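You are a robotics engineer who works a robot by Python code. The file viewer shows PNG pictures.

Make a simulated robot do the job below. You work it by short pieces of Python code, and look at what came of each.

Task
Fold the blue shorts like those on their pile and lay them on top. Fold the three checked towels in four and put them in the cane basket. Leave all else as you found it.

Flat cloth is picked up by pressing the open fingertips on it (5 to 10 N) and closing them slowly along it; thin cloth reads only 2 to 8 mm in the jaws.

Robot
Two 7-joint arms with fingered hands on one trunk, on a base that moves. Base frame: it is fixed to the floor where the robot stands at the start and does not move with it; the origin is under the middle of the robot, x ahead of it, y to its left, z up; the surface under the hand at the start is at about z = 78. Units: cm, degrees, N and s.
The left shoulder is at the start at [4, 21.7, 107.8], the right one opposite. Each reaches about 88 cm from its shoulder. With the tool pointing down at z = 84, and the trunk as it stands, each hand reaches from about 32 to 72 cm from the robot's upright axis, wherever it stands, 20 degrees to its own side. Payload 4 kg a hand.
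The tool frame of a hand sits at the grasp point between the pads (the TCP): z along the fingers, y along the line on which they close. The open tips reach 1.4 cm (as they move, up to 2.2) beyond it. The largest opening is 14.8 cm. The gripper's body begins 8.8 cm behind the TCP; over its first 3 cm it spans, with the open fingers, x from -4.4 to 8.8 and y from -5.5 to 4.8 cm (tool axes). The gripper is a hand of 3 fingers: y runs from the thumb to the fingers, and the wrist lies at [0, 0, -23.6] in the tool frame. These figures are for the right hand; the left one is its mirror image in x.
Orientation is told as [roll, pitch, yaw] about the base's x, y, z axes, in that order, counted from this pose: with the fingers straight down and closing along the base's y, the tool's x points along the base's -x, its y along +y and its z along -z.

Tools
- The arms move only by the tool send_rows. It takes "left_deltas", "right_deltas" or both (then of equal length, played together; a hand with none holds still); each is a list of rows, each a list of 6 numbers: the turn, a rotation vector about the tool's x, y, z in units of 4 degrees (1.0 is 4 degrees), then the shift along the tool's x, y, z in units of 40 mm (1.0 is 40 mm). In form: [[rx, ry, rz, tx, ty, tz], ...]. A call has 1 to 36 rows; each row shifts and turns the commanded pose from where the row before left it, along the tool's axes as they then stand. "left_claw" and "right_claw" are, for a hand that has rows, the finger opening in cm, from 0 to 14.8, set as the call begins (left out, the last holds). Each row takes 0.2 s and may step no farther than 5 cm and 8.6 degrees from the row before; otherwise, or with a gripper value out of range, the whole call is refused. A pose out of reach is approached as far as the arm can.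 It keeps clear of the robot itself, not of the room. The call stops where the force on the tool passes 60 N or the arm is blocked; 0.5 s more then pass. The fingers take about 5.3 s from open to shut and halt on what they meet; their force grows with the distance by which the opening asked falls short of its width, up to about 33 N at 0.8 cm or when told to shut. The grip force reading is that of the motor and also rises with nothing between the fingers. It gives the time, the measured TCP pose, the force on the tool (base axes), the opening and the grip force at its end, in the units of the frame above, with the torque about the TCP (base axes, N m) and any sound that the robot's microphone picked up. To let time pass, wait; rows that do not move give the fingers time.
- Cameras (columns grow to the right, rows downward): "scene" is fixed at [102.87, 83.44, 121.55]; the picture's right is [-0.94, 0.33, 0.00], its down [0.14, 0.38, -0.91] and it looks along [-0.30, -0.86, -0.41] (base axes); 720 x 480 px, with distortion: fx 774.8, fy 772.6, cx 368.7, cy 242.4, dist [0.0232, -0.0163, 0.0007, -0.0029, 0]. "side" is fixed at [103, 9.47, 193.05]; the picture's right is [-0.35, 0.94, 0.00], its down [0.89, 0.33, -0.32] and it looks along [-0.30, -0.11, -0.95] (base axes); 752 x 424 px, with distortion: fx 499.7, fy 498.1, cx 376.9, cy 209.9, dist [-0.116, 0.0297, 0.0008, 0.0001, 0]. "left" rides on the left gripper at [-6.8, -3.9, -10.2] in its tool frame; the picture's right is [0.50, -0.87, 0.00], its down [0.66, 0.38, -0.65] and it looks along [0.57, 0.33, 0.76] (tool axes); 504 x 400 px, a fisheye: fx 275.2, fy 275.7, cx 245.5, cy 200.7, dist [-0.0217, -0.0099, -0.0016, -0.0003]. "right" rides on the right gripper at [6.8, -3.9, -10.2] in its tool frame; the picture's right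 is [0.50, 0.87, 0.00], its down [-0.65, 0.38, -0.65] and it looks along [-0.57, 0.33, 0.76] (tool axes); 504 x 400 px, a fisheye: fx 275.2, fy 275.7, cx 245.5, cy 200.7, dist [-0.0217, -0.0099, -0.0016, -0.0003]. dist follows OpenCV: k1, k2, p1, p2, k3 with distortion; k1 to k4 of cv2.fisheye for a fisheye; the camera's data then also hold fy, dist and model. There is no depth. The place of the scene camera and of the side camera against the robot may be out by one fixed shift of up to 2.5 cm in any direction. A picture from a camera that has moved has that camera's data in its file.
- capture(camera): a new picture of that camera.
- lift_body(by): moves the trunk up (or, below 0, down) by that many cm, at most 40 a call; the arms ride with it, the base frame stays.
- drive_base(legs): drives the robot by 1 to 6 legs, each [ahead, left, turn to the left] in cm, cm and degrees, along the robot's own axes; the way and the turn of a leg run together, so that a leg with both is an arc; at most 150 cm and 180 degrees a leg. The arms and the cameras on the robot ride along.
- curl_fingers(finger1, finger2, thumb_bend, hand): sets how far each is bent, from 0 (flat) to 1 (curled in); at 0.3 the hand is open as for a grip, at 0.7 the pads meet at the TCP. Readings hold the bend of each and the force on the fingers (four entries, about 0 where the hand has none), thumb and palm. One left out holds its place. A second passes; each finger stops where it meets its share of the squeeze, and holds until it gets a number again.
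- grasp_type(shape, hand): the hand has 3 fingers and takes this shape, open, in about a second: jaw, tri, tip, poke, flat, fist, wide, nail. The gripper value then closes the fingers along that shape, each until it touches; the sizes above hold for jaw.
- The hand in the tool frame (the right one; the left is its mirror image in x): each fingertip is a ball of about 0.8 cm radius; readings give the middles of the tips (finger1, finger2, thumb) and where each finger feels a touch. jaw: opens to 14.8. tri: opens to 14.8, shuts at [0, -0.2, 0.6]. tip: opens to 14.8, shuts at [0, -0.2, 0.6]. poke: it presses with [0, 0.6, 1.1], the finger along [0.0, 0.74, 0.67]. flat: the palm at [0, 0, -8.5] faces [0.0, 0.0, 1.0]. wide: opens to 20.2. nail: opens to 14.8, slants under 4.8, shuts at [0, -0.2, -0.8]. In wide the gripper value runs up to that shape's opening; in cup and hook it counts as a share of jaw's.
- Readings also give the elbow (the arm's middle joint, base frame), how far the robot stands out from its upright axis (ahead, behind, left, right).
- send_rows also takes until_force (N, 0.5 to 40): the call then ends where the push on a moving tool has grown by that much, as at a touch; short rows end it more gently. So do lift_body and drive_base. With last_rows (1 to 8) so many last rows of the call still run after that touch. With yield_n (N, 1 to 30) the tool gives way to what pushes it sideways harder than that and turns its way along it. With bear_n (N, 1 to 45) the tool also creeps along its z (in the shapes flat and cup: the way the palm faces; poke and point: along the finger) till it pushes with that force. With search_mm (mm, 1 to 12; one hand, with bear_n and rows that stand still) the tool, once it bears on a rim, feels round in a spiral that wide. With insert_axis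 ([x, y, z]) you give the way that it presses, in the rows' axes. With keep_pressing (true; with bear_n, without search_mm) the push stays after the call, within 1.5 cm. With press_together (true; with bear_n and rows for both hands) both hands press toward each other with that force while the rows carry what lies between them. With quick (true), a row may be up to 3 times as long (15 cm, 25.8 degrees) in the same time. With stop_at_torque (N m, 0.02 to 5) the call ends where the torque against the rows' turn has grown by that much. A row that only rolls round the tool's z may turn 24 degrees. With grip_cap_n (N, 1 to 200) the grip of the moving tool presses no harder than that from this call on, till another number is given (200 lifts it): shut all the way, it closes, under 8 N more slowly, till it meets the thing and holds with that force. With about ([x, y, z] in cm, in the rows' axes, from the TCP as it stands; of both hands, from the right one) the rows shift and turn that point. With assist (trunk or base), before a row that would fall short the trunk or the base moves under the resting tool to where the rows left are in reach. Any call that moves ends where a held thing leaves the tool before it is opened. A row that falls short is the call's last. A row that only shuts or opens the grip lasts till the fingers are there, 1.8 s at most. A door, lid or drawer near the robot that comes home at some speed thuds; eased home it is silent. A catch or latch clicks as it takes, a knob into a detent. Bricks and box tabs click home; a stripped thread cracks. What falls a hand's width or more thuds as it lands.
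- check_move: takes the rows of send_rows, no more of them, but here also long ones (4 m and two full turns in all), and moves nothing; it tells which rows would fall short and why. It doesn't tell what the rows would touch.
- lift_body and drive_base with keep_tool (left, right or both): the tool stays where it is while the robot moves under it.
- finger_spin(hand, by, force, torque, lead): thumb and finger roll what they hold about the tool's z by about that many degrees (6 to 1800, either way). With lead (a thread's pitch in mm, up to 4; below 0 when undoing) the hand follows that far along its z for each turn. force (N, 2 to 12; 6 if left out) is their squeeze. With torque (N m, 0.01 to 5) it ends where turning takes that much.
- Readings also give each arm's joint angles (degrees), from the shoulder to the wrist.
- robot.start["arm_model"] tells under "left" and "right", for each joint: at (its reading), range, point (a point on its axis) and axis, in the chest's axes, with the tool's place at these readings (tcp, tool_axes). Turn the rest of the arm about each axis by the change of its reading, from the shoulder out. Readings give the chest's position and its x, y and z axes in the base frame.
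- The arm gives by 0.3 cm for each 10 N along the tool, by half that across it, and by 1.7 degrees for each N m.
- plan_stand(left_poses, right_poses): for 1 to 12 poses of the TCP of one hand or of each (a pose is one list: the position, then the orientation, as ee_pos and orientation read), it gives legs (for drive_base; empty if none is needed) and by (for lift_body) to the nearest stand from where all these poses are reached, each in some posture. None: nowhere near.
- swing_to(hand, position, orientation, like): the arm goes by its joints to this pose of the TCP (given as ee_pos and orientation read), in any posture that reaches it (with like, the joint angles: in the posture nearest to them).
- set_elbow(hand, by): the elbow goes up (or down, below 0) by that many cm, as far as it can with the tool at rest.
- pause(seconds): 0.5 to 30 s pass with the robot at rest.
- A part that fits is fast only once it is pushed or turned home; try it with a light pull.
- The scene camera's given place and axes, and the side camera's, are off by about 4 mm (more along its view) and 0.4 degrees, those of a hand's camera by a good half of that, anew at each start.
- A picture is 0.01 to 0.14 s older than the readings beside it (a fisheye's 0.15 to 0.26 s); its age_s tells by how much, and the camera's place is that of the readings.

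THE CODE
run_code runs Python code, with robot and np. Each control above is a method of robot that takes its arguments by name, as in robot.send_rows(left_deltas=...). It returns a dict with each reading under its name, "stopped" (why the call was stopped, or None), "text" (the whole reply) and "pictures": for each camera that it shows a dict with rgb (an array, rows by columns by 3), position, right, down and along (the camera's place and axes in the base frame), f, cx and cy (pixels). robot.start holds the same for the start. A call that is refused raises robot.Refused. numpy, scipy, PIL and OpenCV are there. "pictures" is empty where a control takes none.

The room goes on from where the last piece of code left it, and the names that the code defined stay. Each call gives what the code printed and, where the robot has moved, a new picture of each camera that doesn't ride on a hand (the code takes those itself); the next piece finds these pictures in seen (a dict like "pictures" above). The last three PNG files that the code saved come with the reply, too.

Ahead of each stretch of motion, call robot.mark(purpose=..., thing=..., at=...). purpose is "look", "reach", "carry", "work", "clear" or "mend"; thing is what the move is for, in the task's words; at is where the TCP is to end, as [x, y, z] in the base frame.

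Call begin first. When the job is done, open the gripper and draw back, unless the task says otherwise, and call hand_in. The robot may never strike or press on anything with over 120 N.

Request:
begin()

```text
The code runs in /workdir/runs/start0.
clock: 0.0
left_ee_pos: [38.4, 40.18, 95.18]
left_orientation: [-0.1, 0.1, 0.0]
left_wrist_force: [0.0, 0.0, 0.0]
left_wrist_torque: [0.0, 0.0, 0.0]
left_finger_gap: 14.8
left_finger_force: 0.0
left_shape: jaw
left_bend: [0.3, 0.3, 0.3]
left_finger forces: [0.0, 0.0, 0.0, 0.0, 0.0, 0.0]
left_fingertips: [[-7.08, 4.15, 0.51], [7.09, 4.09, 0.56], [0.05, -8.18, 0.62]]
left_joint angles: [-18.5, 125.6, 13.3, 115.3, -85.3, 81.8, -83.3]
left_elbow: [13.7, 51.0, 127.6]
right_ee_pos: [45.22, 2.01, 99.08]
right_orientation: [0.0, 0.1, -0.1]
right_wrist_force: [0.0, 0.0, 0.0]
right_wrist_torque: [0.0, 0.0, 0.0]
right_finger_gap: 14.8
right_finger_force: 0.0
right_shape: jaw
right_bend: [0.3, 0.3, 0.3]
right_finger forces: [0.1, 0.1, 0.0, 0.0, 0.1, 0.0]
right_fingertips: [[7.14, 4.08, 0.54], [-7.09, 4.14, 0.62], [-0.05, -8.18, 0.56]]
right_joint angles: [109.6, 10.3, -88.9, 92.0, -108.7, 114.8, 134.6]
right_elbow: [38.3, -25.2, 120.1]
trunk travel left (down, up): [-24.8, 25.8]
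robot x, y, heading: [-0.1, 0.12, -0.2]
stands out: [54.0, 28.0, 59.0, 31.0]
chest position: [0.43, 0.19, 107.73]
chest axes: [[1.0, 0.0, -0.004], [0.0, 1.0, -0.0017], [0.004, 0.0017, 1.0]]
at 0 s; pictures: scene, side
```

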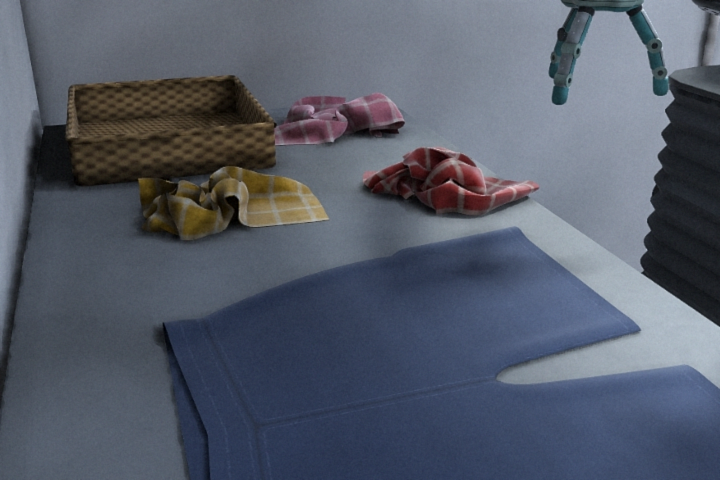

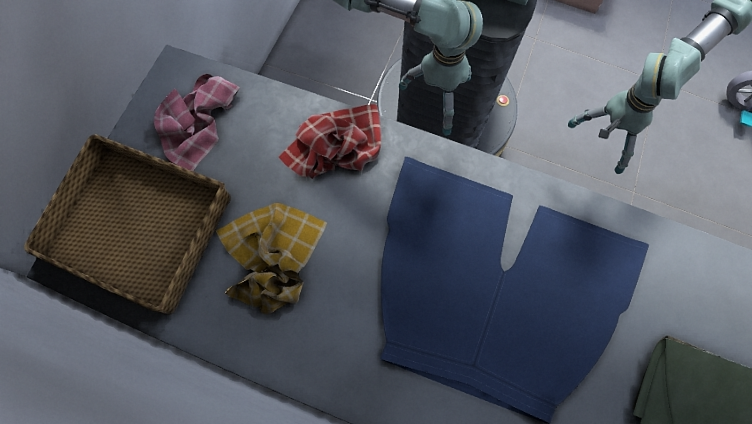

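```python
import cv2, os
from PIL import Image
print(robot.start.keys())
for k,v in robot.start['pictures'].items():
    print(k,{a:(b if a!='rgb' else b.shape) for a,b in v.items()})
print(robot.start['arm_model'])
def save(im,name,s=1):
    if isinstance(im,dict): im=im['rgb']
    im=np.asarray(im)
    if s!=1: im=cv2.resize(im,None,fx=s,fy=s,interpolation=cv2.INTER_CUBIC)
    Image.fromarray(im).save(name)
r=robot.capture(camera='left'); print(r.keys()); L0=r['pictures']['left']
r=robot.capture(camera='right'); R0=r['pictures']['right']
print({a:(b if a!='rgb' else b.shape) for a,b in R0.items()})
save(L0,'l.png',2);save(R0,'r.png',2);save(robot.start['pictures']['side'],'s.png',2)
```

```text
dict_keys(['stopped', 'text', 'clock', 'left_ee_pos', 'left_orientation', 'left_wrist_force', 'left_wrist_torque', 'left_finger_gap', 'left_finger_force', 'left_shape', 'left_bend', 'left_finger forces', 'left_fingertips', 'left_joint angles', 'left_elbow', 'right_ee_pos', 'right_orientation', 'right_wrist_force', 'right_wrist_torque', 'right_finger_gap', 'right_finger_force', 'right_shape', 'right_bend', 'right_finger forces', 'right_fingertips', 'right_joint angles', 'right_elbow', 'trunk travel left (down, up)', 'robot x, y, heading', 'stands out', 'chest position', 'chest axes', 'pictures', 'arm_model'])
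scene {'position': array([102.87,  83.44, 121.55]), 'right': array([-0.9428,  0.3333,  0.    ]), 'down': array([ 0.1361,  0.3849, -0.9129]), 'along': array([-0.3042, -0.8607, -0.4083]), 'f': 774.8, 'cx': 368.7, 'cy': 242.4, 'fy': 772.6, 'dist': array([ 0.0232, -0.0163,  0.0007, -0.0029,  0.    ]), 'model': 'radial', 'age_s': 0.047, 'rgb': (480, 720, 3)}
right {'position': array([ 38.43,  -1.92, 109.29]), 'right': array([-4.979e-01,  8.673e-01, -3.000e-04]), 'down': array([0.6564, 0.377 , 0.6534]), 'along': array([ 0.5668,  0.3251, -0.757 ]), 'f': 275.2, 'cx': 245.5, 'cy': 200.7, 'fy': 275.7, 'dist': array([-0.0217, -0.0099, -0.0016, -0.0003]), 'model': 'fisheye', 'age_s': 0.158, 'rgb': (400, 504, 3)}
left {'position': array([ 45.14,  36.33, 105.35]), 'right': array([-0.5007, -0.8657,  0.0013]), 'down': array([-0.6548,  0.3796,  0.6536]), 'along': array([-0.5662,  0.3263, -0.7569]), 'f': 275.2, 'cx': 245.5, 'cy': 200.7, 'fy': 275.7, 'dist': array([-0.0217, -0.0099, -0.0016, -0.0003]), 'model': 'fisheye', 'age_s': 0.234, 'rgb': (400, 504, 3)}
side {'position': array([103.  ,   9.47, 193.05]), 'right': array([-0.3519,  0.936 ,  0.    ]), 'down': array([ 0.8876,  0.3337, -0.3175]), 'along': array([-0.2972, -0.1117, -0.9483]), 'f': 499.7, 'cx': 376.9, 'cy': 209.9, 'fy': 498.1, 'dist': array([-1.16e-01,  2.97e-02,  8.00e-04,  1.00e-04,  0.00e+00]), 'model': 'radial', 'age_s': 0.102, 'rgb': (424, 752, 3)}
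{'left': {'at': [-18.5, 125.58, 13.28, 115.25, -85.3, 81.85, -83.33], 'range': [[-66.0, 170.0], [-23.0, 147.0], [-147.0, 147.0], [2.0, 144.0], [-164.0, 164.0], [-164.0, 164.0], [-172.0, 172.0]], 'point': [[3.57, 14.46, 0.12], [3.57, 21.47, 0.13], [5.57, 30.37, 6.2], [13.19, 50.74, 19.98], [22.15, 48.62, 18.19], [37.47, 39.8, 11.54], [37.51, 39.81, 6.04]], 'axis': [[0.0, -1.0, -0.0017], [0.9496, 0.0005, -0.3135], [-0.1824, -0.8124, -0.5539], [-0.03, 0.5677, -0.8227], [-0.811, 0.4673, 0.352], [0.0964, 0.8589, 0.5029], [-0.007, -0.0024, 1.0]], 'slides': [False, False, False, False, False, False, False], 'tcp': [37.64, 39.85, -12.02], 'tool_axes': [[-1.0, -0.0007, -0.007], [-0.0008, 1.0, 0.0024], [0.007, 0.0024, -1.0]]}, 'right': {'at': [109.58, 10.33, -88.93, 92.02, -108.74, 114.78, 134.55], 'range': [[-66.0, 170.0], [-23.0, 147.0], [-147.0, 147.0], [2.0, 144.0], [-164.0, 164.0], [-164.0, 164.0], [-172.0, 172.0]], 'point': [[3.57, -14.83, 0.07], [3.57, -21.84, 0.06], [13.71, -23.81, 3.71], [37.87, -25.45, 12.46], [41.81, -17.1, 14.08], [44.26, 1.59, 15.37], [44.3, 1.61, 9.87]], 'axis': [[0.0, -1.0, -0.0017], [0.3388, 0.0016, -0.9408], [0.9256, -0.1798, 0.333], [-0.3419, -0.02, 0.9395], [0.1295, 0.9892, 0.0682], [-0.6034, 0.6192, -0.5025], [0.0071, 0.0032, -1.0]], 'slides': [False, False, False, False, False, False, False], 'tcp': [44.43, 1.66, -8.2], 'tool_axes': [[-1.0, 0.001, -0.0071], [0.001, 1.0, 0.0032], [0.0071, 0.0032, -1.0]]}}
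dict_keys(['stopped', 'text', 'taken', 'pictures'])
{'position': array([ 38.43,  -1.92, 109.29]), 'right': array([-4.979e-01,  8.673e-01, -3.000e-04]), 'down': array([0.6564, 0.377 , 0.6534]), 'along': array([ 0.5668,  0.3251, -0.757 ]), 'f': 275.2, 'cx': 245.5, 'cy': 200.7, 'fy': 275.7, 'dist': array([-0.0217, -0.0099, -0.0016, -0.0003]), 'model': 'fisheye', 'age_s': 0.158, 'rgb': (400, 504, 3)}
at 0 s; pictures: l.png, r.png, s.png
```

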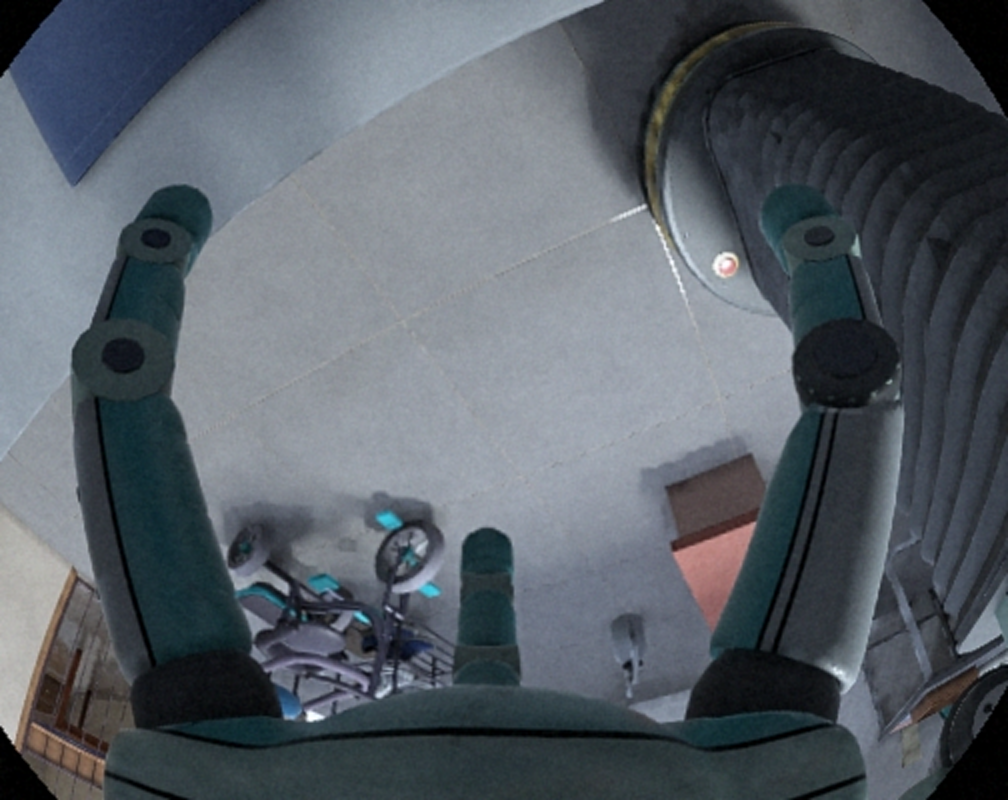

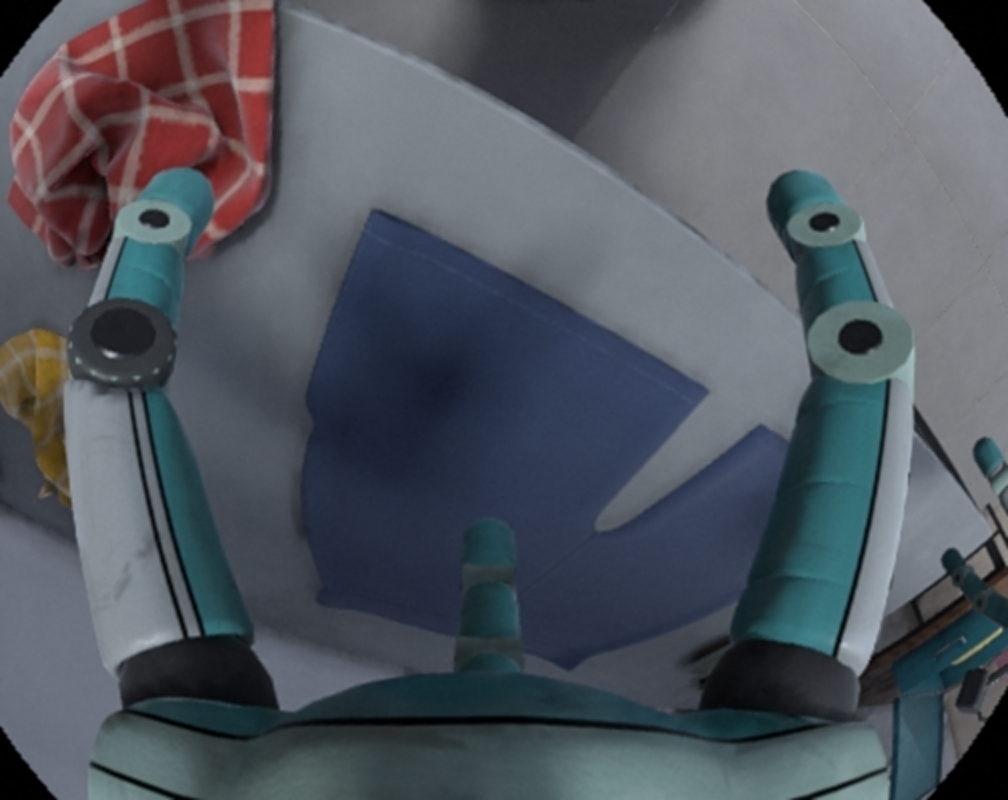

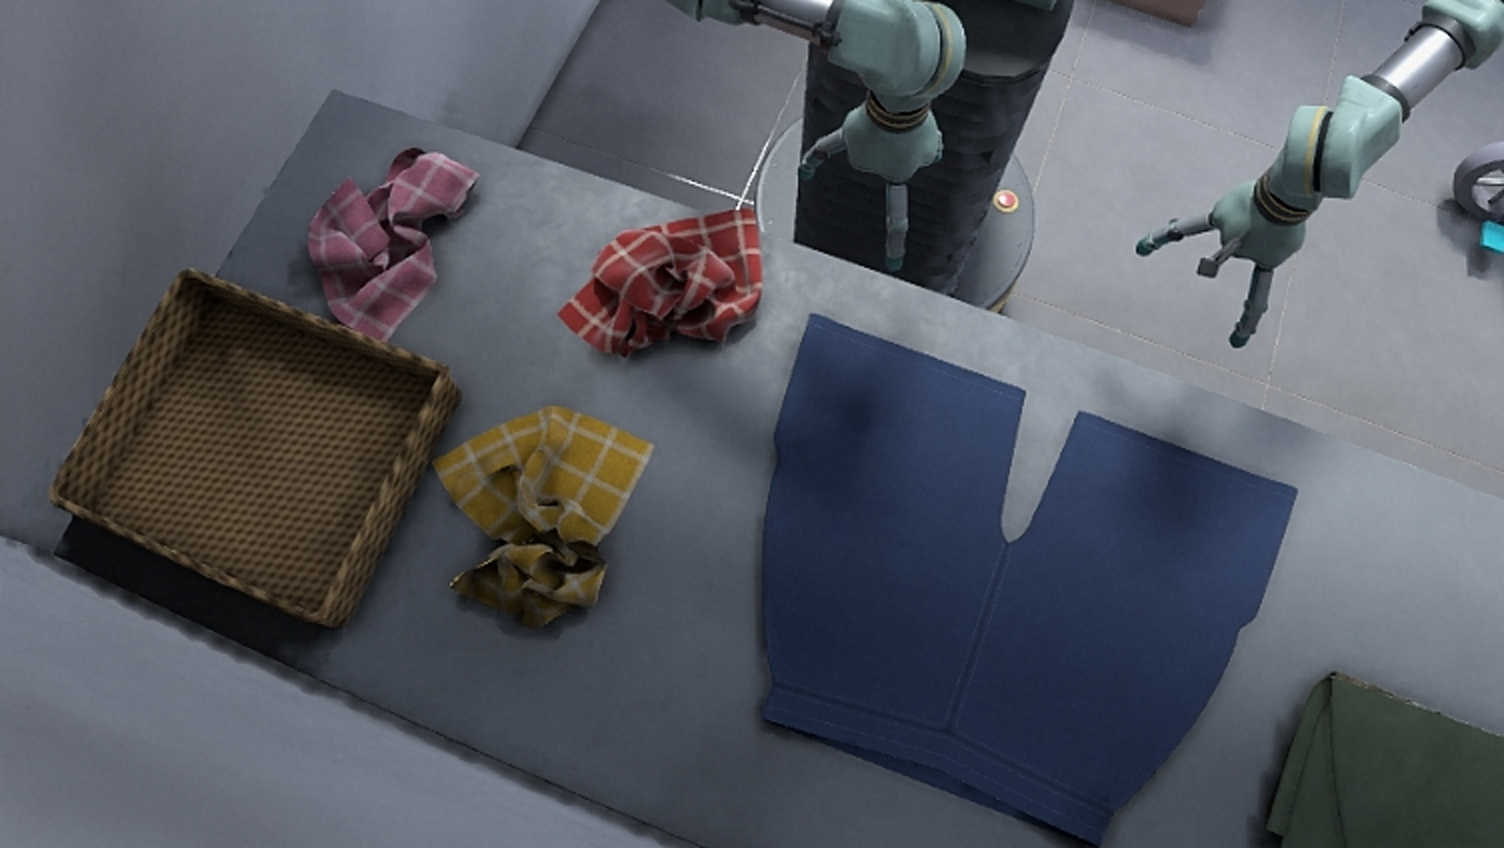

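```python
from scipy.spatial.transform import Rotation as Rot
def proj(c,P):
    P=np.asarray(P,float); sh=P.shape[:-1]; P=P.reshape(-1,3)-c['position']
    X=P@c['right'];Y=P@c['down'];Z=P@c['along']
    d=c['dist']
    if c['model']=='fisheye':
        r=np.hypot(X,Y); th=np.arctan2(r,Z)
        td=th*(1+d[0]*th**2+d[1]*th**4+d[2]*th**6+d[3]*th**8)
        x=X/np.maximum(r,1e-9)*td;y=Y/np.maximum(r,1e-9)*td
        bad=th>1.45
    else:
        x0=X/Z;y0=Y/Z;r2=x0**2+y0**2
        k=1+d[0]*r2+d[1]*r2**2+d[4]*r2**3
        x=x0*k+2*d[2]*x0*y0+d[3]*(r2+2*x0**2); y=y0*k+d[2]*(r2+2*y0**2)+2*d[3]*x0*y0
        bad=(Z<=0)|(r2>1.5)
    u=c['f']*x+c['cx'];v=c['fy']*y+c['cy']
    u[bad]=-1000;v[bad]=-1000
    return np.stack([u,v],-1).reshape(sh+(2,))
def ray(c,u,v):
    K=np.array([[c['f'],0,c['cx']],[0,c['fy'],c['cy']],[0,0,1]])
    if c['model']=='fisheye':
        x=(u-c['cx'])/c['f'];y=(v-c['cy'])/c['fy'];td=np.hypot(x,y);d=c['dist'];th=td
        for i in range(30): th=td/(1+d[0]*th**2+d[1]*th**4+d[2]*th**6+d[3]*th**8)
        s=np.sin(th)/max(td,1e-9); dd=np.array([x*s,y*s,np.cos(th)])
    else:
        p=cv2.undistortPointsIter(np.array([[[u,v]]],float),K,np.array(c['dist']),None,None,(3,50,1e-9))[0,0]; dd=np.array([p[0],p[1],1])
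    w=dd[0]*c['right']+dd[1]*c['down']+dd[2]*c['along']
    return w/np.linalg.norm(w)
def hit(c,u,v,z=78):
    w=ray(c,u,v);o=np.array(c['position']);return o+w*(z-o[2])/w[2]
def tri(*obs):
    A=np.zeros((3,3));b=np.zeros(3)
    for c,u,v in obs:
        w=ray(c,u,v);M=np.eye(3)-np.outer(w,w);A+=M;b+=M@c['position']
    p=np.linalg.solve(A,b)
    return p,[float(np.linalg.norm(np.cross(p-c['position'],ray(c,u,v)))) for c,u,v in obs]
def ortho(c,xr=(25,115),yr=(-70,110),z=78,s=8,grid=10,gain=1.0,name=None):
    # picture: up = +x, left = +y  (as the robot sees)
    xs=np.arange(xr[1],xr[0],-1/s);ys=np.arange(yr[1],yr[0],-1/s)
    Y,X=np.meshgrid(ys,xs);uv=proj(c,np.stack([X,Y,np.full_like(X,z)],-1)).astype(np.float32)
    im=cv2.remap(c['rgb'],uv[...,0],uv[...,1],cv2.INTER_CUBIC)
    if gain!=1: im=np.clip(im.astype(float)*gain,0,255).astype(np.uint8)
    im=np.ascontiguousarray(im)
    if grid:
        ov=im.copy()
        for x in range(int(np.ceil(xr[0]/grid))*grid,int(xr[1])+1,grid):
            v=int(round((xr[1]-x)*s));cv2.line(ov,(0,v),(im.shape[1],v),(255,255,255),1)
        for y in range(int(np.ceil(yr[0]/grid))*grid,int(yr[1])+1,grid):
            u=int(round((yr[1]-y)*s));cv2.line(ov,(u,0),(u,im.shape[0]),(255,255,255),1)
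        im=cv2.addWeighted(ov,0.25,im,0.75,0)
        for x in range(int(np.ceil(xr[0]/grid))*grid,int(xr[1])+1,grid):
            v=int(round((xr[1]-x)*s));cv2.putText(im,str(x),(2,v-2),0,0.45,(0,255,255),1)
        for y in range(int(np.ceil(yr[0]/grid))*grid,int(yr[1])+1,grid):
            u=int(round((yr[1]-y)*s));cv2.putText(im,str(y),(u+2,12),0,0.45,(255,255,0),1)
    if name: save(im,name)
    return im
S0=robot.start['pictures']['side'];C0=robot.start['pictures']['scene']
ortho(S0,name='o1.png',gain=1.4);ortho(C0,name='o2.png',gain=1.4);ortho(R0,name='o3.png',gain=1.4)
```

```text
at 0 s; pictures: o1.png, o2.png, o3.png
```

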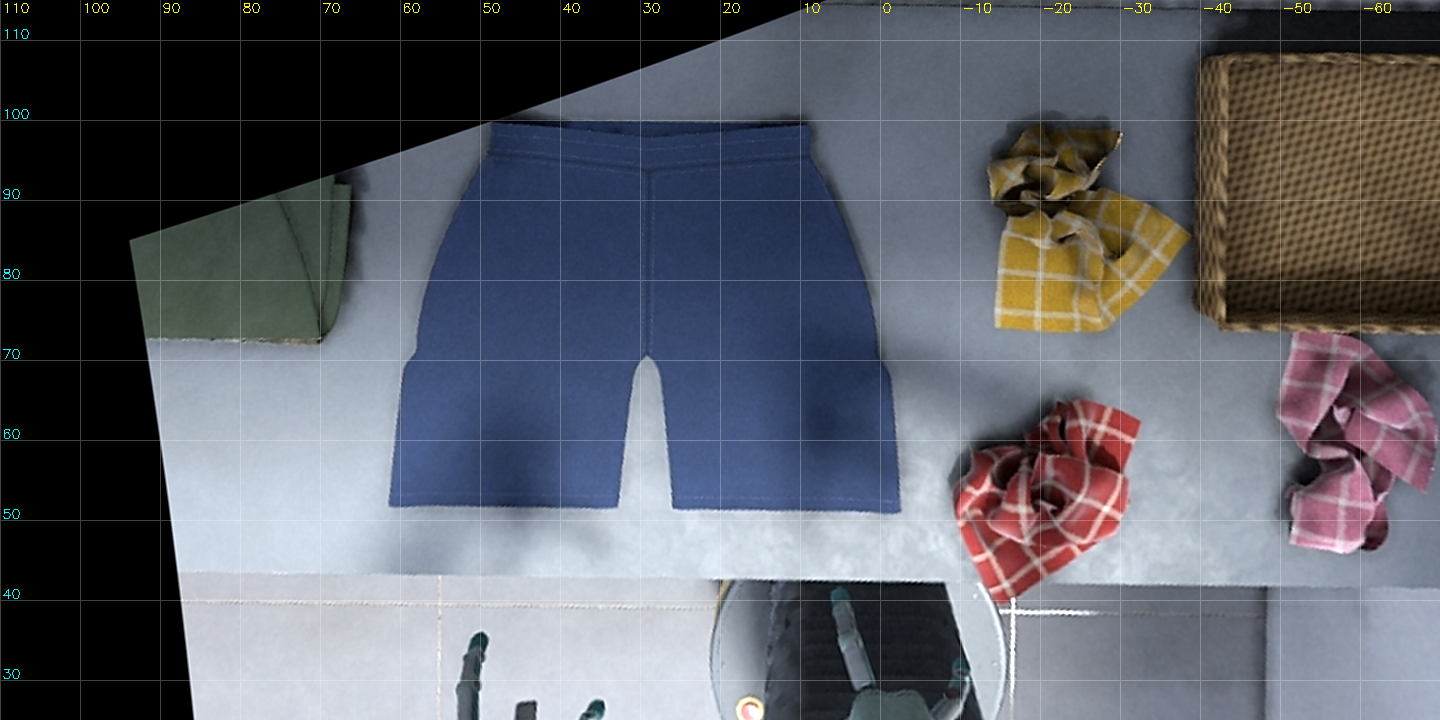

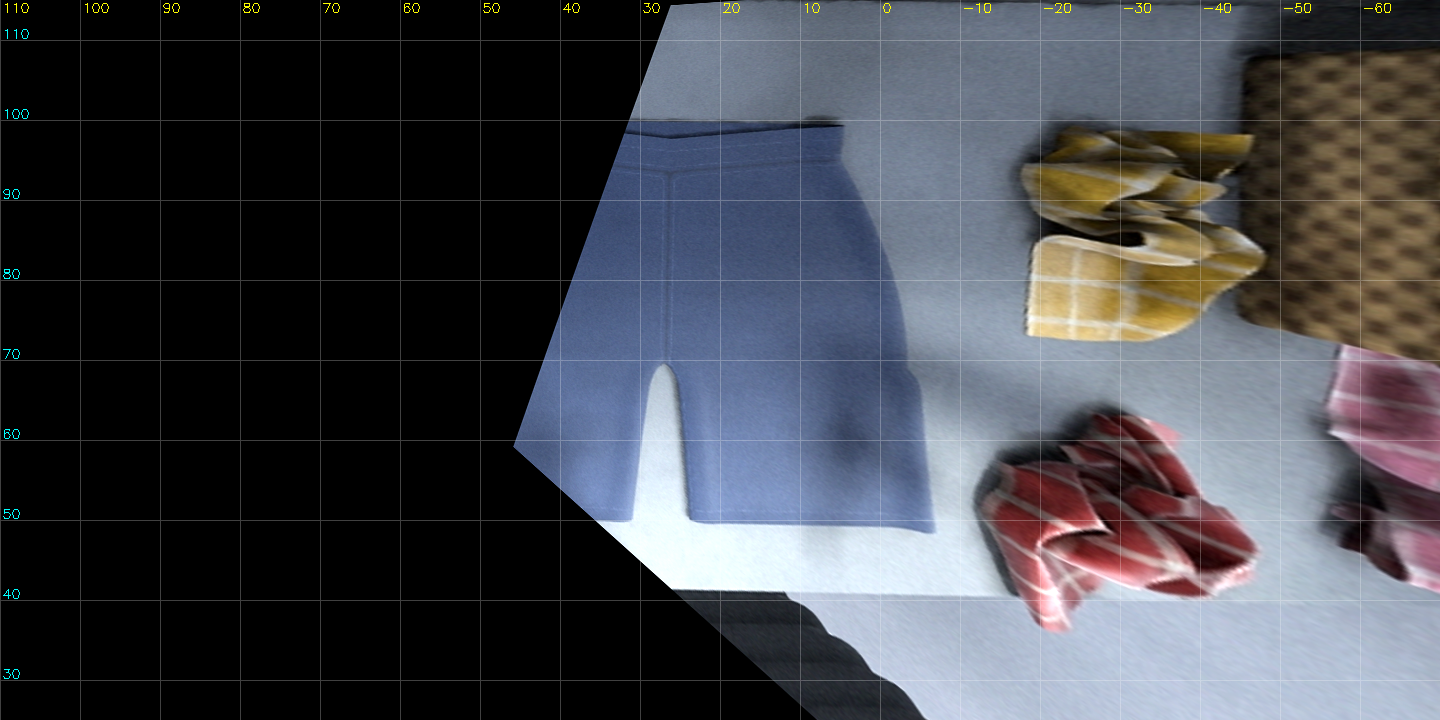

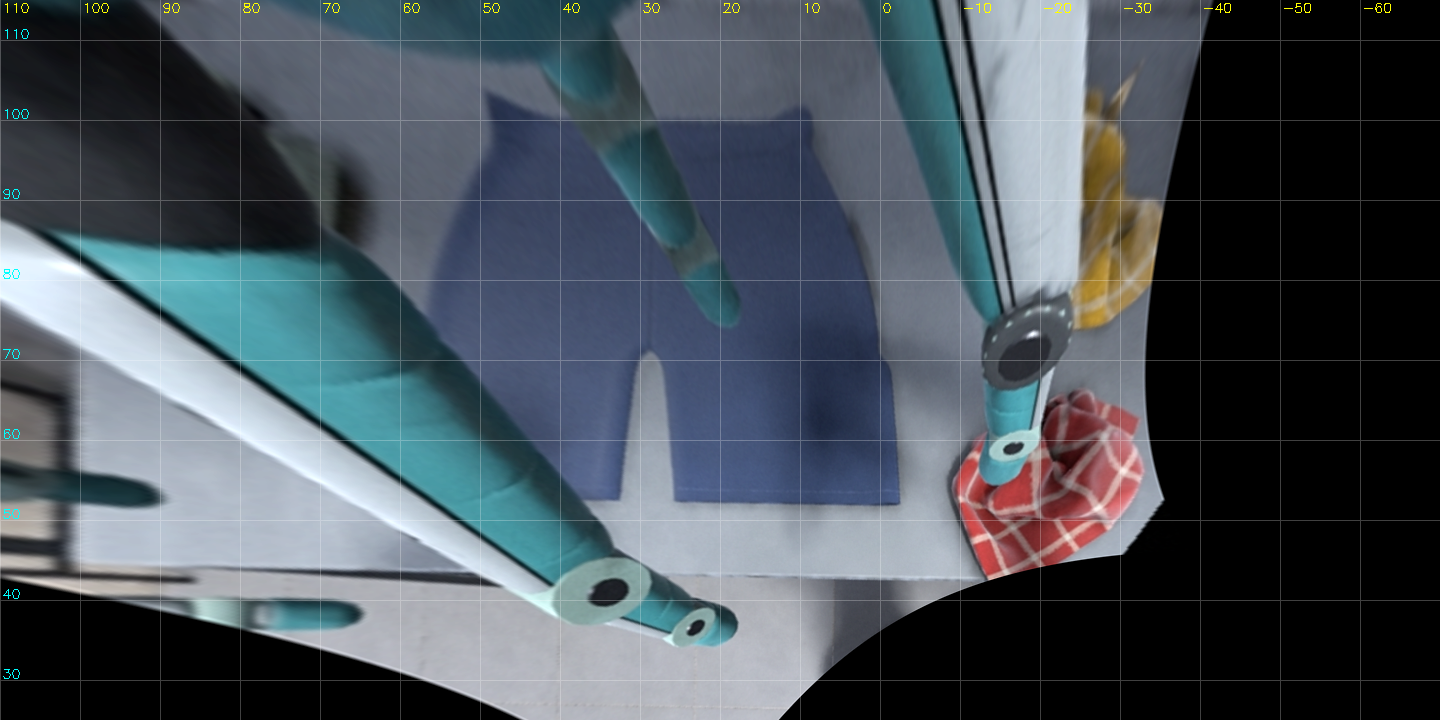

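```python
def avg(cam,n=6):
    ims=[];
    for i in range(n):
        c=robot.capture(camera=cam)['pictures'][cam]; ims.append(c['rgb'].astype(float))
    c=dict(c);c['rgb']=np.clip(np.mean(ims,0),0,255).astype(np.uint8);return c
def crop(c,u0,v0,u1,v1,s=4,gain=1,name=None,gamma=1):
    im=c['rgb'][v0:v1,u0:u1].astype(float)
    im=np.clip(255*(im*gain/255)**gamma,0,255).astype(np.uint8)
    im=cv2.resize(im,None,fx=s,fy=s,interpolation=cv2.INTER_CUBIC)
    if name: save(im,name)
    return im
S0=avg('side');C0=avg('scene')
crop(S0,610,320,752,424,8,2.2,'a.png')
crop(S0,130,60,400,330,4,1.5,'b.png')
crop(C0,120,80,560,260,3,1.5,'c.png')
```

```text
at 0 s; pictures: a.png, b.png, c.png
```

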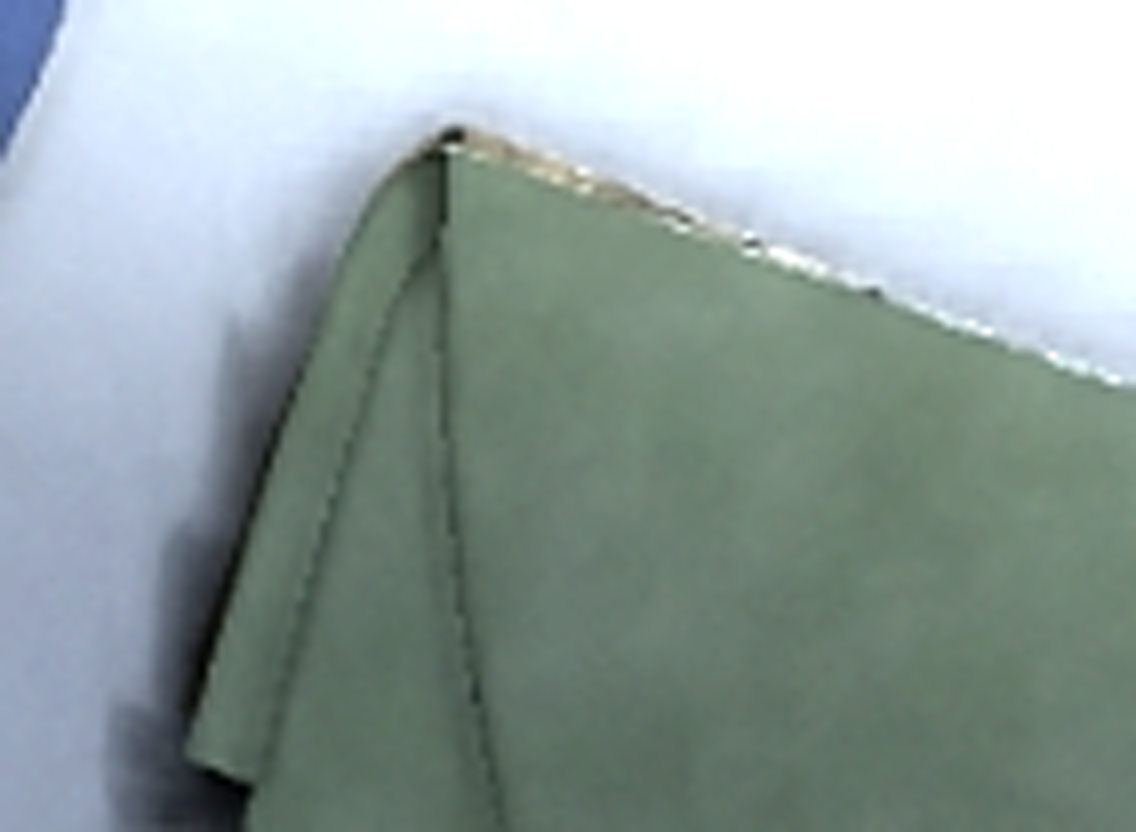

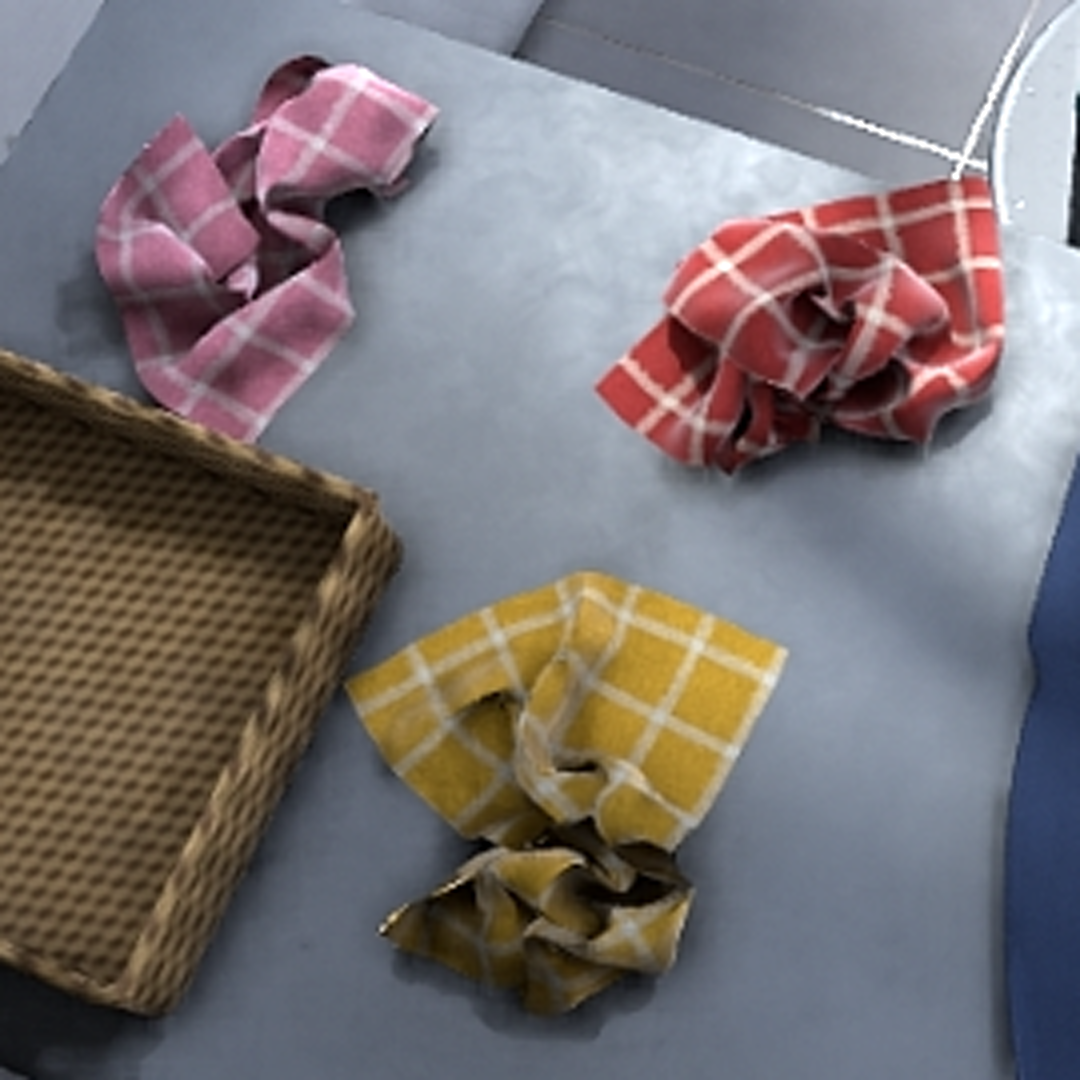

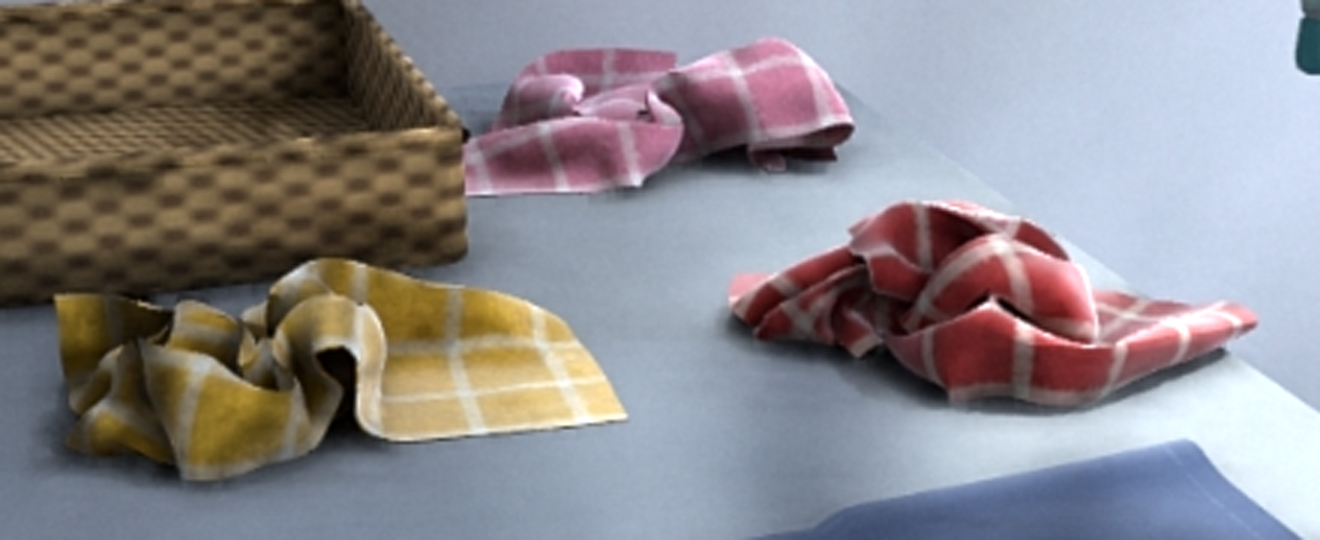

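```python
R0M=np.diag([-1.,1,-1])
def ori2R(o): return Rot.from_euler('xyz',o,degrees=True).as_matrix()@R0M
def R2ori(R): return Rot.from_matrix(R@R0M).as_euler('xyz',degrees=True)
AM=robot.start['arm_model']
def fk(h,q,full=False):
    m=AM[h];R=np.eye(3);t=np.zeros(3);pts=[];axs=[]
    for i in range(7):
        a=np.array(m['axis'][i]);a=a/np.linalg.norm(a);p=np.array(m['point'][i])
        pts.append(R@p+t);axs.append(R@a)
        Ri=Rot.from_rotvec(a*np.radians(q[i]-m['at'][i])).as_matrix()
        t=R@(p-Ri@p)+t;R=R@Ri
    P=R@np.array(m['tcp'])+t;RR=R@np.array(m['tool_axes']).T
    return (P,RR,np.array(pts),np.array(axs)) if full else (P,RR)
for h in ['left','right']:
    q=np.array(AM[h]['at'],float);best=0
    for e in range(2,30,2):
        q[3]=e;P,RR,pts,axs=fk(h,q,True);w=P-RR[:,2]*23.6
        print(h,e,round(np.linalg.norm(w-pts[1]),1),end='; ')
    print()
# points on the shorts seen by several cameras
print(tri((S0,406,156.5),(R0,188,105)), tri((S0,512.5,195.5),(R0,354.5,196)), tri((S0,505,270.5),(R0,299,265)))
print(tri((C0,518,227),(R0,188,105)), tri((C0,640,329),(R0,354.5,196)), tri((C0,496,377),(R0,299,265)))
# column and base in the side camera
im=S0['rgb'].copy()
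im=cv2.resize(im,None,fx=3,fy=3,interpolation=cv2.INTER_CUBIC)
for z,col in [(30,(255,0,0)),(60,(0,255,0)),(84,(255,255,0))]:
    for rr in [15,20] if z>30 else [28]:
        a=np.linspace(0,2*np.pi,80);uv=proj(S0,np.stack([rr*np.cos(a),rr*np.sin(a),a*0+z],-1))
        cv2.polylines(im,[(uv*3+1).astype(np.int32)],False,col,1)
save(np.clip(im[:550,1000:1750]*1.6,0,255).astype(np.uint8),'a.png',1.5)
im=cv2.resize(L0['rgb'],None,fx=2,fy=2,interpolation=cv2.INTER_CUBIC)
for z,col in [(30,(255,0,0)),(60,(0,255,0)),(78,(255,255,0))]:
    for rr in [15,20] if z>30 else [28]:
        a=np.linspace(0,2*np.pi,80);uv=proj(L0,np.stack([rr*np.cos(a),rr*np.sin(a),a*0+z],-1))
        cv2.polylines(im,[(uv*2+.5).astype(np.int32)],False,col,1)
save(np.clip(im*1.6,0,255).astype(np.uint8),'b.png')
im=cv2.resize(C0['rgb'],None,fx=2,fy=2,interpolation=cv2.INTER_CUBIC)
for z,col in [(60,(0,255,0)),(78,(255,255,0))]:
    for rr in [15,20]:
        a=np.linspace(0,2*np.pi,80);uv=proj(C0,np.stack([rr*np.cos(a),rr*np.sin(a),a*0+z],-1))
        cv2.polylines(im,[(uv*2+.5).astype(np.int32)],False,col,1)
save(np.clip(im*1.6,0,255).astype(np.uint8),'c.png')
```

```text
left 2 64.4; left 4 64.5; left 6 64.5; left 8 64.6; left 10 64.6; left 12 64.6; left 14 64.6; left 16 64.5; left 18 64.5; left 20 64.4; left 22 64.3; left 24 64.2; left 26 64.0; left 28 63.9; 
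right 2 64.4; right 4 64.5; right 6 64.5; right 8 64.6; right 10 64.6; right 12 64.6; right 14 64.6; right 16 64.5; right 18 64.5; right 20 64.4; right 22 64.3; right 24 64.2; right 26 64.0; right 28 63.9; 
(array([51.55284161, -2.11339954, 79.18970665]), [0.008342305645536008, 0.008342305645535234]) (array([52.10591799, 25.65562022, 78.58736968]), [0.3110574453730148, 0.3110574453730182]) (array([70.73336772, 29.0770368 , 78.23434928]), [0.373839560522277, 0.37383956052226763])
(array([51.0353875 , -2.04631853, 80.15045373]), [0.11427982482804695, 0.11427982482805105]) (array([51.75293727, 25.08275045, 79.1383043 ]), [0.3300596394919086, 0.3300596394919226]) (array([70.12415835, 27.96089579, 78.93303013]), [0.04359711690372599, 0.0435971169037384])
at 0 s; pictures: a.png, b.png, c.png
```

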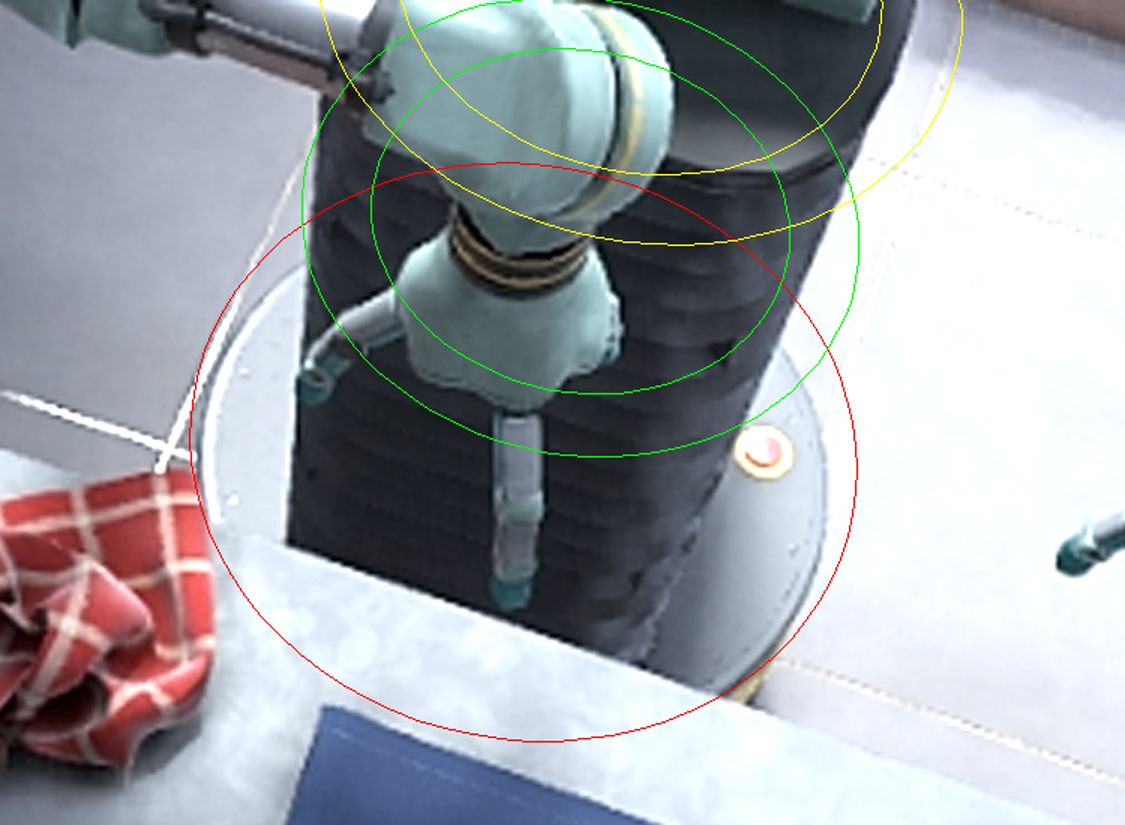

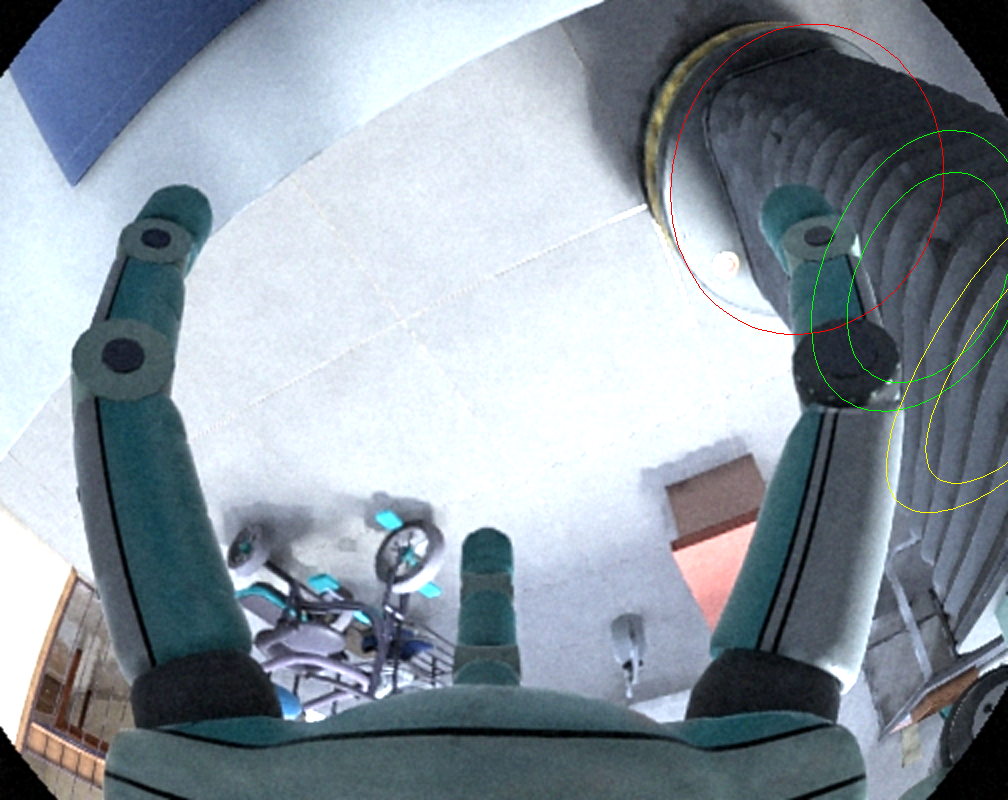

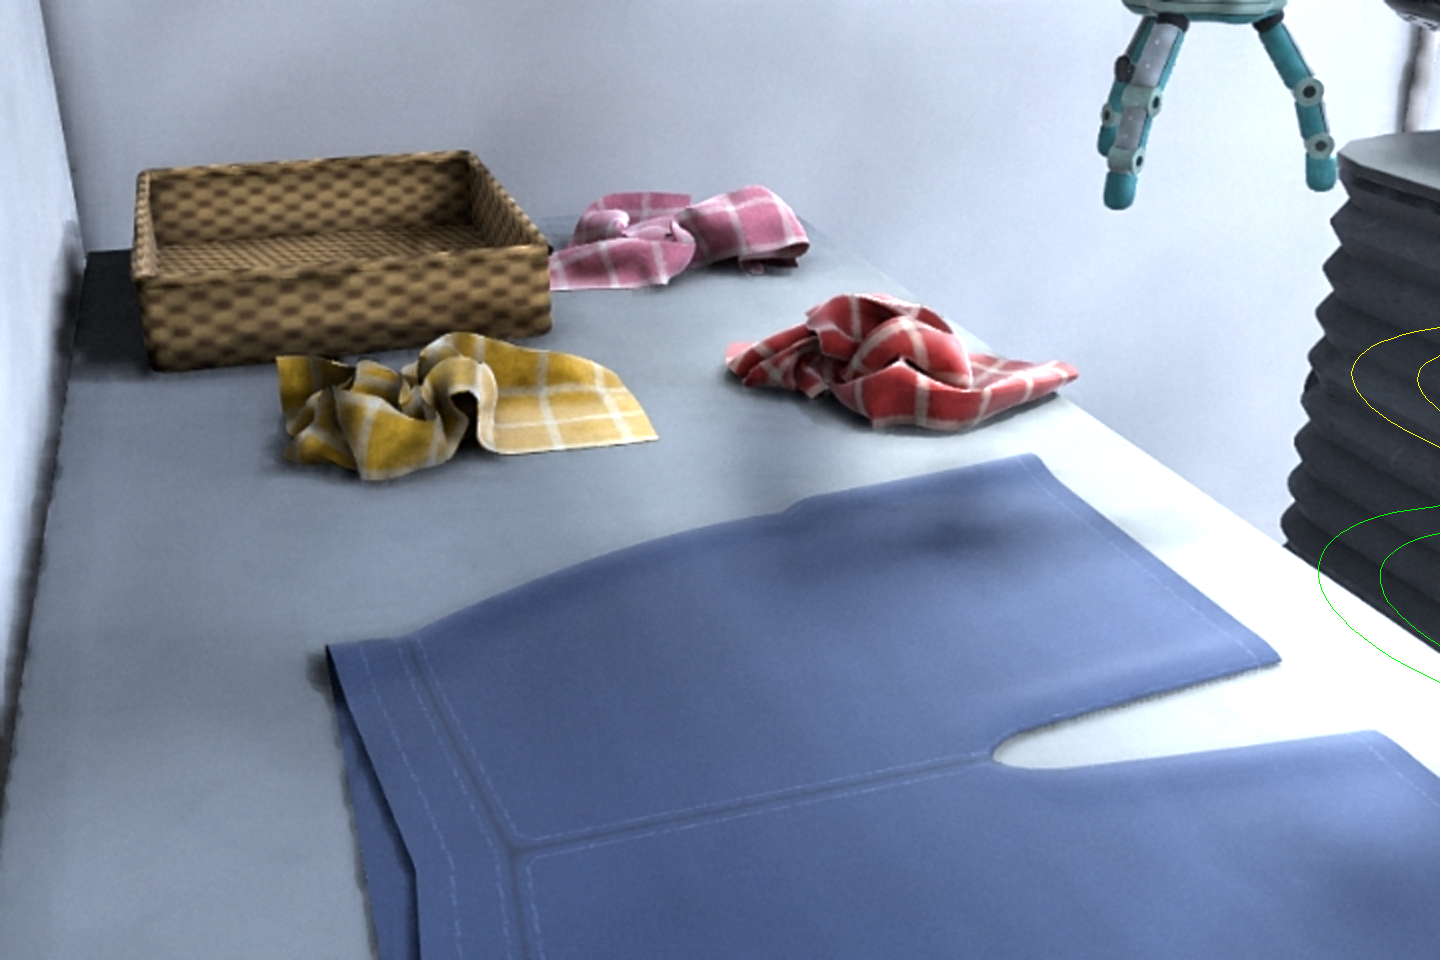

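```python
ST=dict(robot.start)
def upd(r,show=True):
    global ST
    for k,v in r.items():
        if k not in('pictures','text'): ST[k]=v
    if show:
        print('t',r.get('clock'),'stopped:',r.get('stopped'),'base',r.get('robot x, y, heading'),'chest z',r.get('chest position',[0,0,0])[2])
        for h in['left','right']:
            if h+'_ee_pos' in r: print(' ',h,r[h+'_ee_pos'],r[h+'_orientation'],'F',r[h+'_wrist_force'],'gap',r[h+'_finger_gap'],'grip',r[h+'_finger_force'],'ff',r[h+'_finger forces'],'q',r[h+'_joint angles'])
    return r
def twist(to,fr=None):
    fr=ST['robot x, y, heading'] if fr is None else fr
    d=np.array(to[:2],float)-np.array(fr[:2]);th=np.radians(to[2]-fr[2]);a=np.radians(fr[2])+th/2
    v=np.array([[np.cos(a),np.sin(a)],[-np.sin(a),np.cos(a)]])@d/np.sinc(th/2/np.pi)
    return [float(v[0]),float(v[1]),float(np.degrees(th))]
def cap(cam): return robot.capture(camera=cam)['pictures'][cam]
tw=np.array(twist((17.5,50,30)));print(tw)
robot.mark(purpose='reach',thing='blue shorts',at=[55.6,74.3,99])
r=upd(robot.drive_base(legs=[list(tw*0.6)]));print(r['text'])
R1=avg('right',4);save(np.clip(R1['rgb']*1.5,0,255).astype(np.uint8),'r.png',2)
```

```text
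[30.18217936 44.18703604 30.2       ]
t 2.9 stopped: None base [14.14, 28.62, 18.1] chest z 107.73
  left [38.25, 78.6, 95.22] [-0.1, 0.1, 17.8] F [0.2, 0.5, 0.0] gap 14.8 grip 0.1 ff [0.0, 0.0, 0.0, 0.0, 0.0, 0.0] q [-18.5, 125.6, 13.3, 115.2, -85.2, 81.9, -83.4]
  right [56.44, 44.32, 99.11] [0.0, 0.1, 17.7] F [0.8, 0.0, -0.5] gap 14.8 grip 0.1 ff [0.1, 0.0, 0.0, 0.0, 0.0, 0.0] q [109.6, 10.3, -89.0, 91.9, -108.7, 114.8, 134.5]
clock: 2.9
left_ee_pos: [38.25, 78.6, 95.22]
left_orientation: [-0.1, 0.1, 17.8]
left_wrist_force: [0.2, 0.5, 0.0]
left_wrist_torque: [-0.12, 0.06, -0.02]
left_finger_gap: 14.8
left_finger_force: 0.1
left_shape: jaw
left_bend: [0.3, 0.3, 0.3]
left_finger forces: [0.0, 0.0, 0.0, 0.0, 0.0, 0.0]
left_fingertips: [[-7.08, 4.15, 0.51], [7.09, 4.09, 0.56], [0.05, -8.18, 0.62]]
left_joint angles: [-18.5, 125.6, 13.3, 115.2, -85.2, 81.9, -83.4]
left_elbow: [11.5, 81.4, 127.6]
right_ee_pos: [56.44, 44.32, 99.11]
right_orientation: [0.0, 0.1, 17.7]
right_wrist_force: [0.8, 0.0, -0.5]
right_wrist_torque: [0.01, 0.13, -0.03]
right_finger_gap: 14.8
right_finger_force: 0.1
right_shape: jaw
right_bend: [0.3, 0.3, 0.3]
right_finger forces: [0.1, 0.0, 0.0, 0.0, 0.0, 0.0]
right_fingertips: [[7.14, 4.08, 0.54], [-7.09, 4.14, 0.62], [-0.05, -8.18, 0.56]]
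right_joint angles: [109.6, 10.3, -89.0, 91.9, -108.7, 114.8, 134.5]
right_elbow: [58.2, 16.3, 120.1]
trunk travel left (down, up): [-24.8, 25.8]
robot x, y, heading: [14.14, 28.62, 18.1]
stands out: [54.0, 28.0, 59.0, 31.0]
chest position: [14.33, 28.92, 107.73]
chest axes: [[0.9521, 0.3056, -0.0037], [-0.3057, 0.9521, -0.0012], [0.0032, 0.0023, 1.0]]
at 3 s; pictures: scene, side, r.png
```

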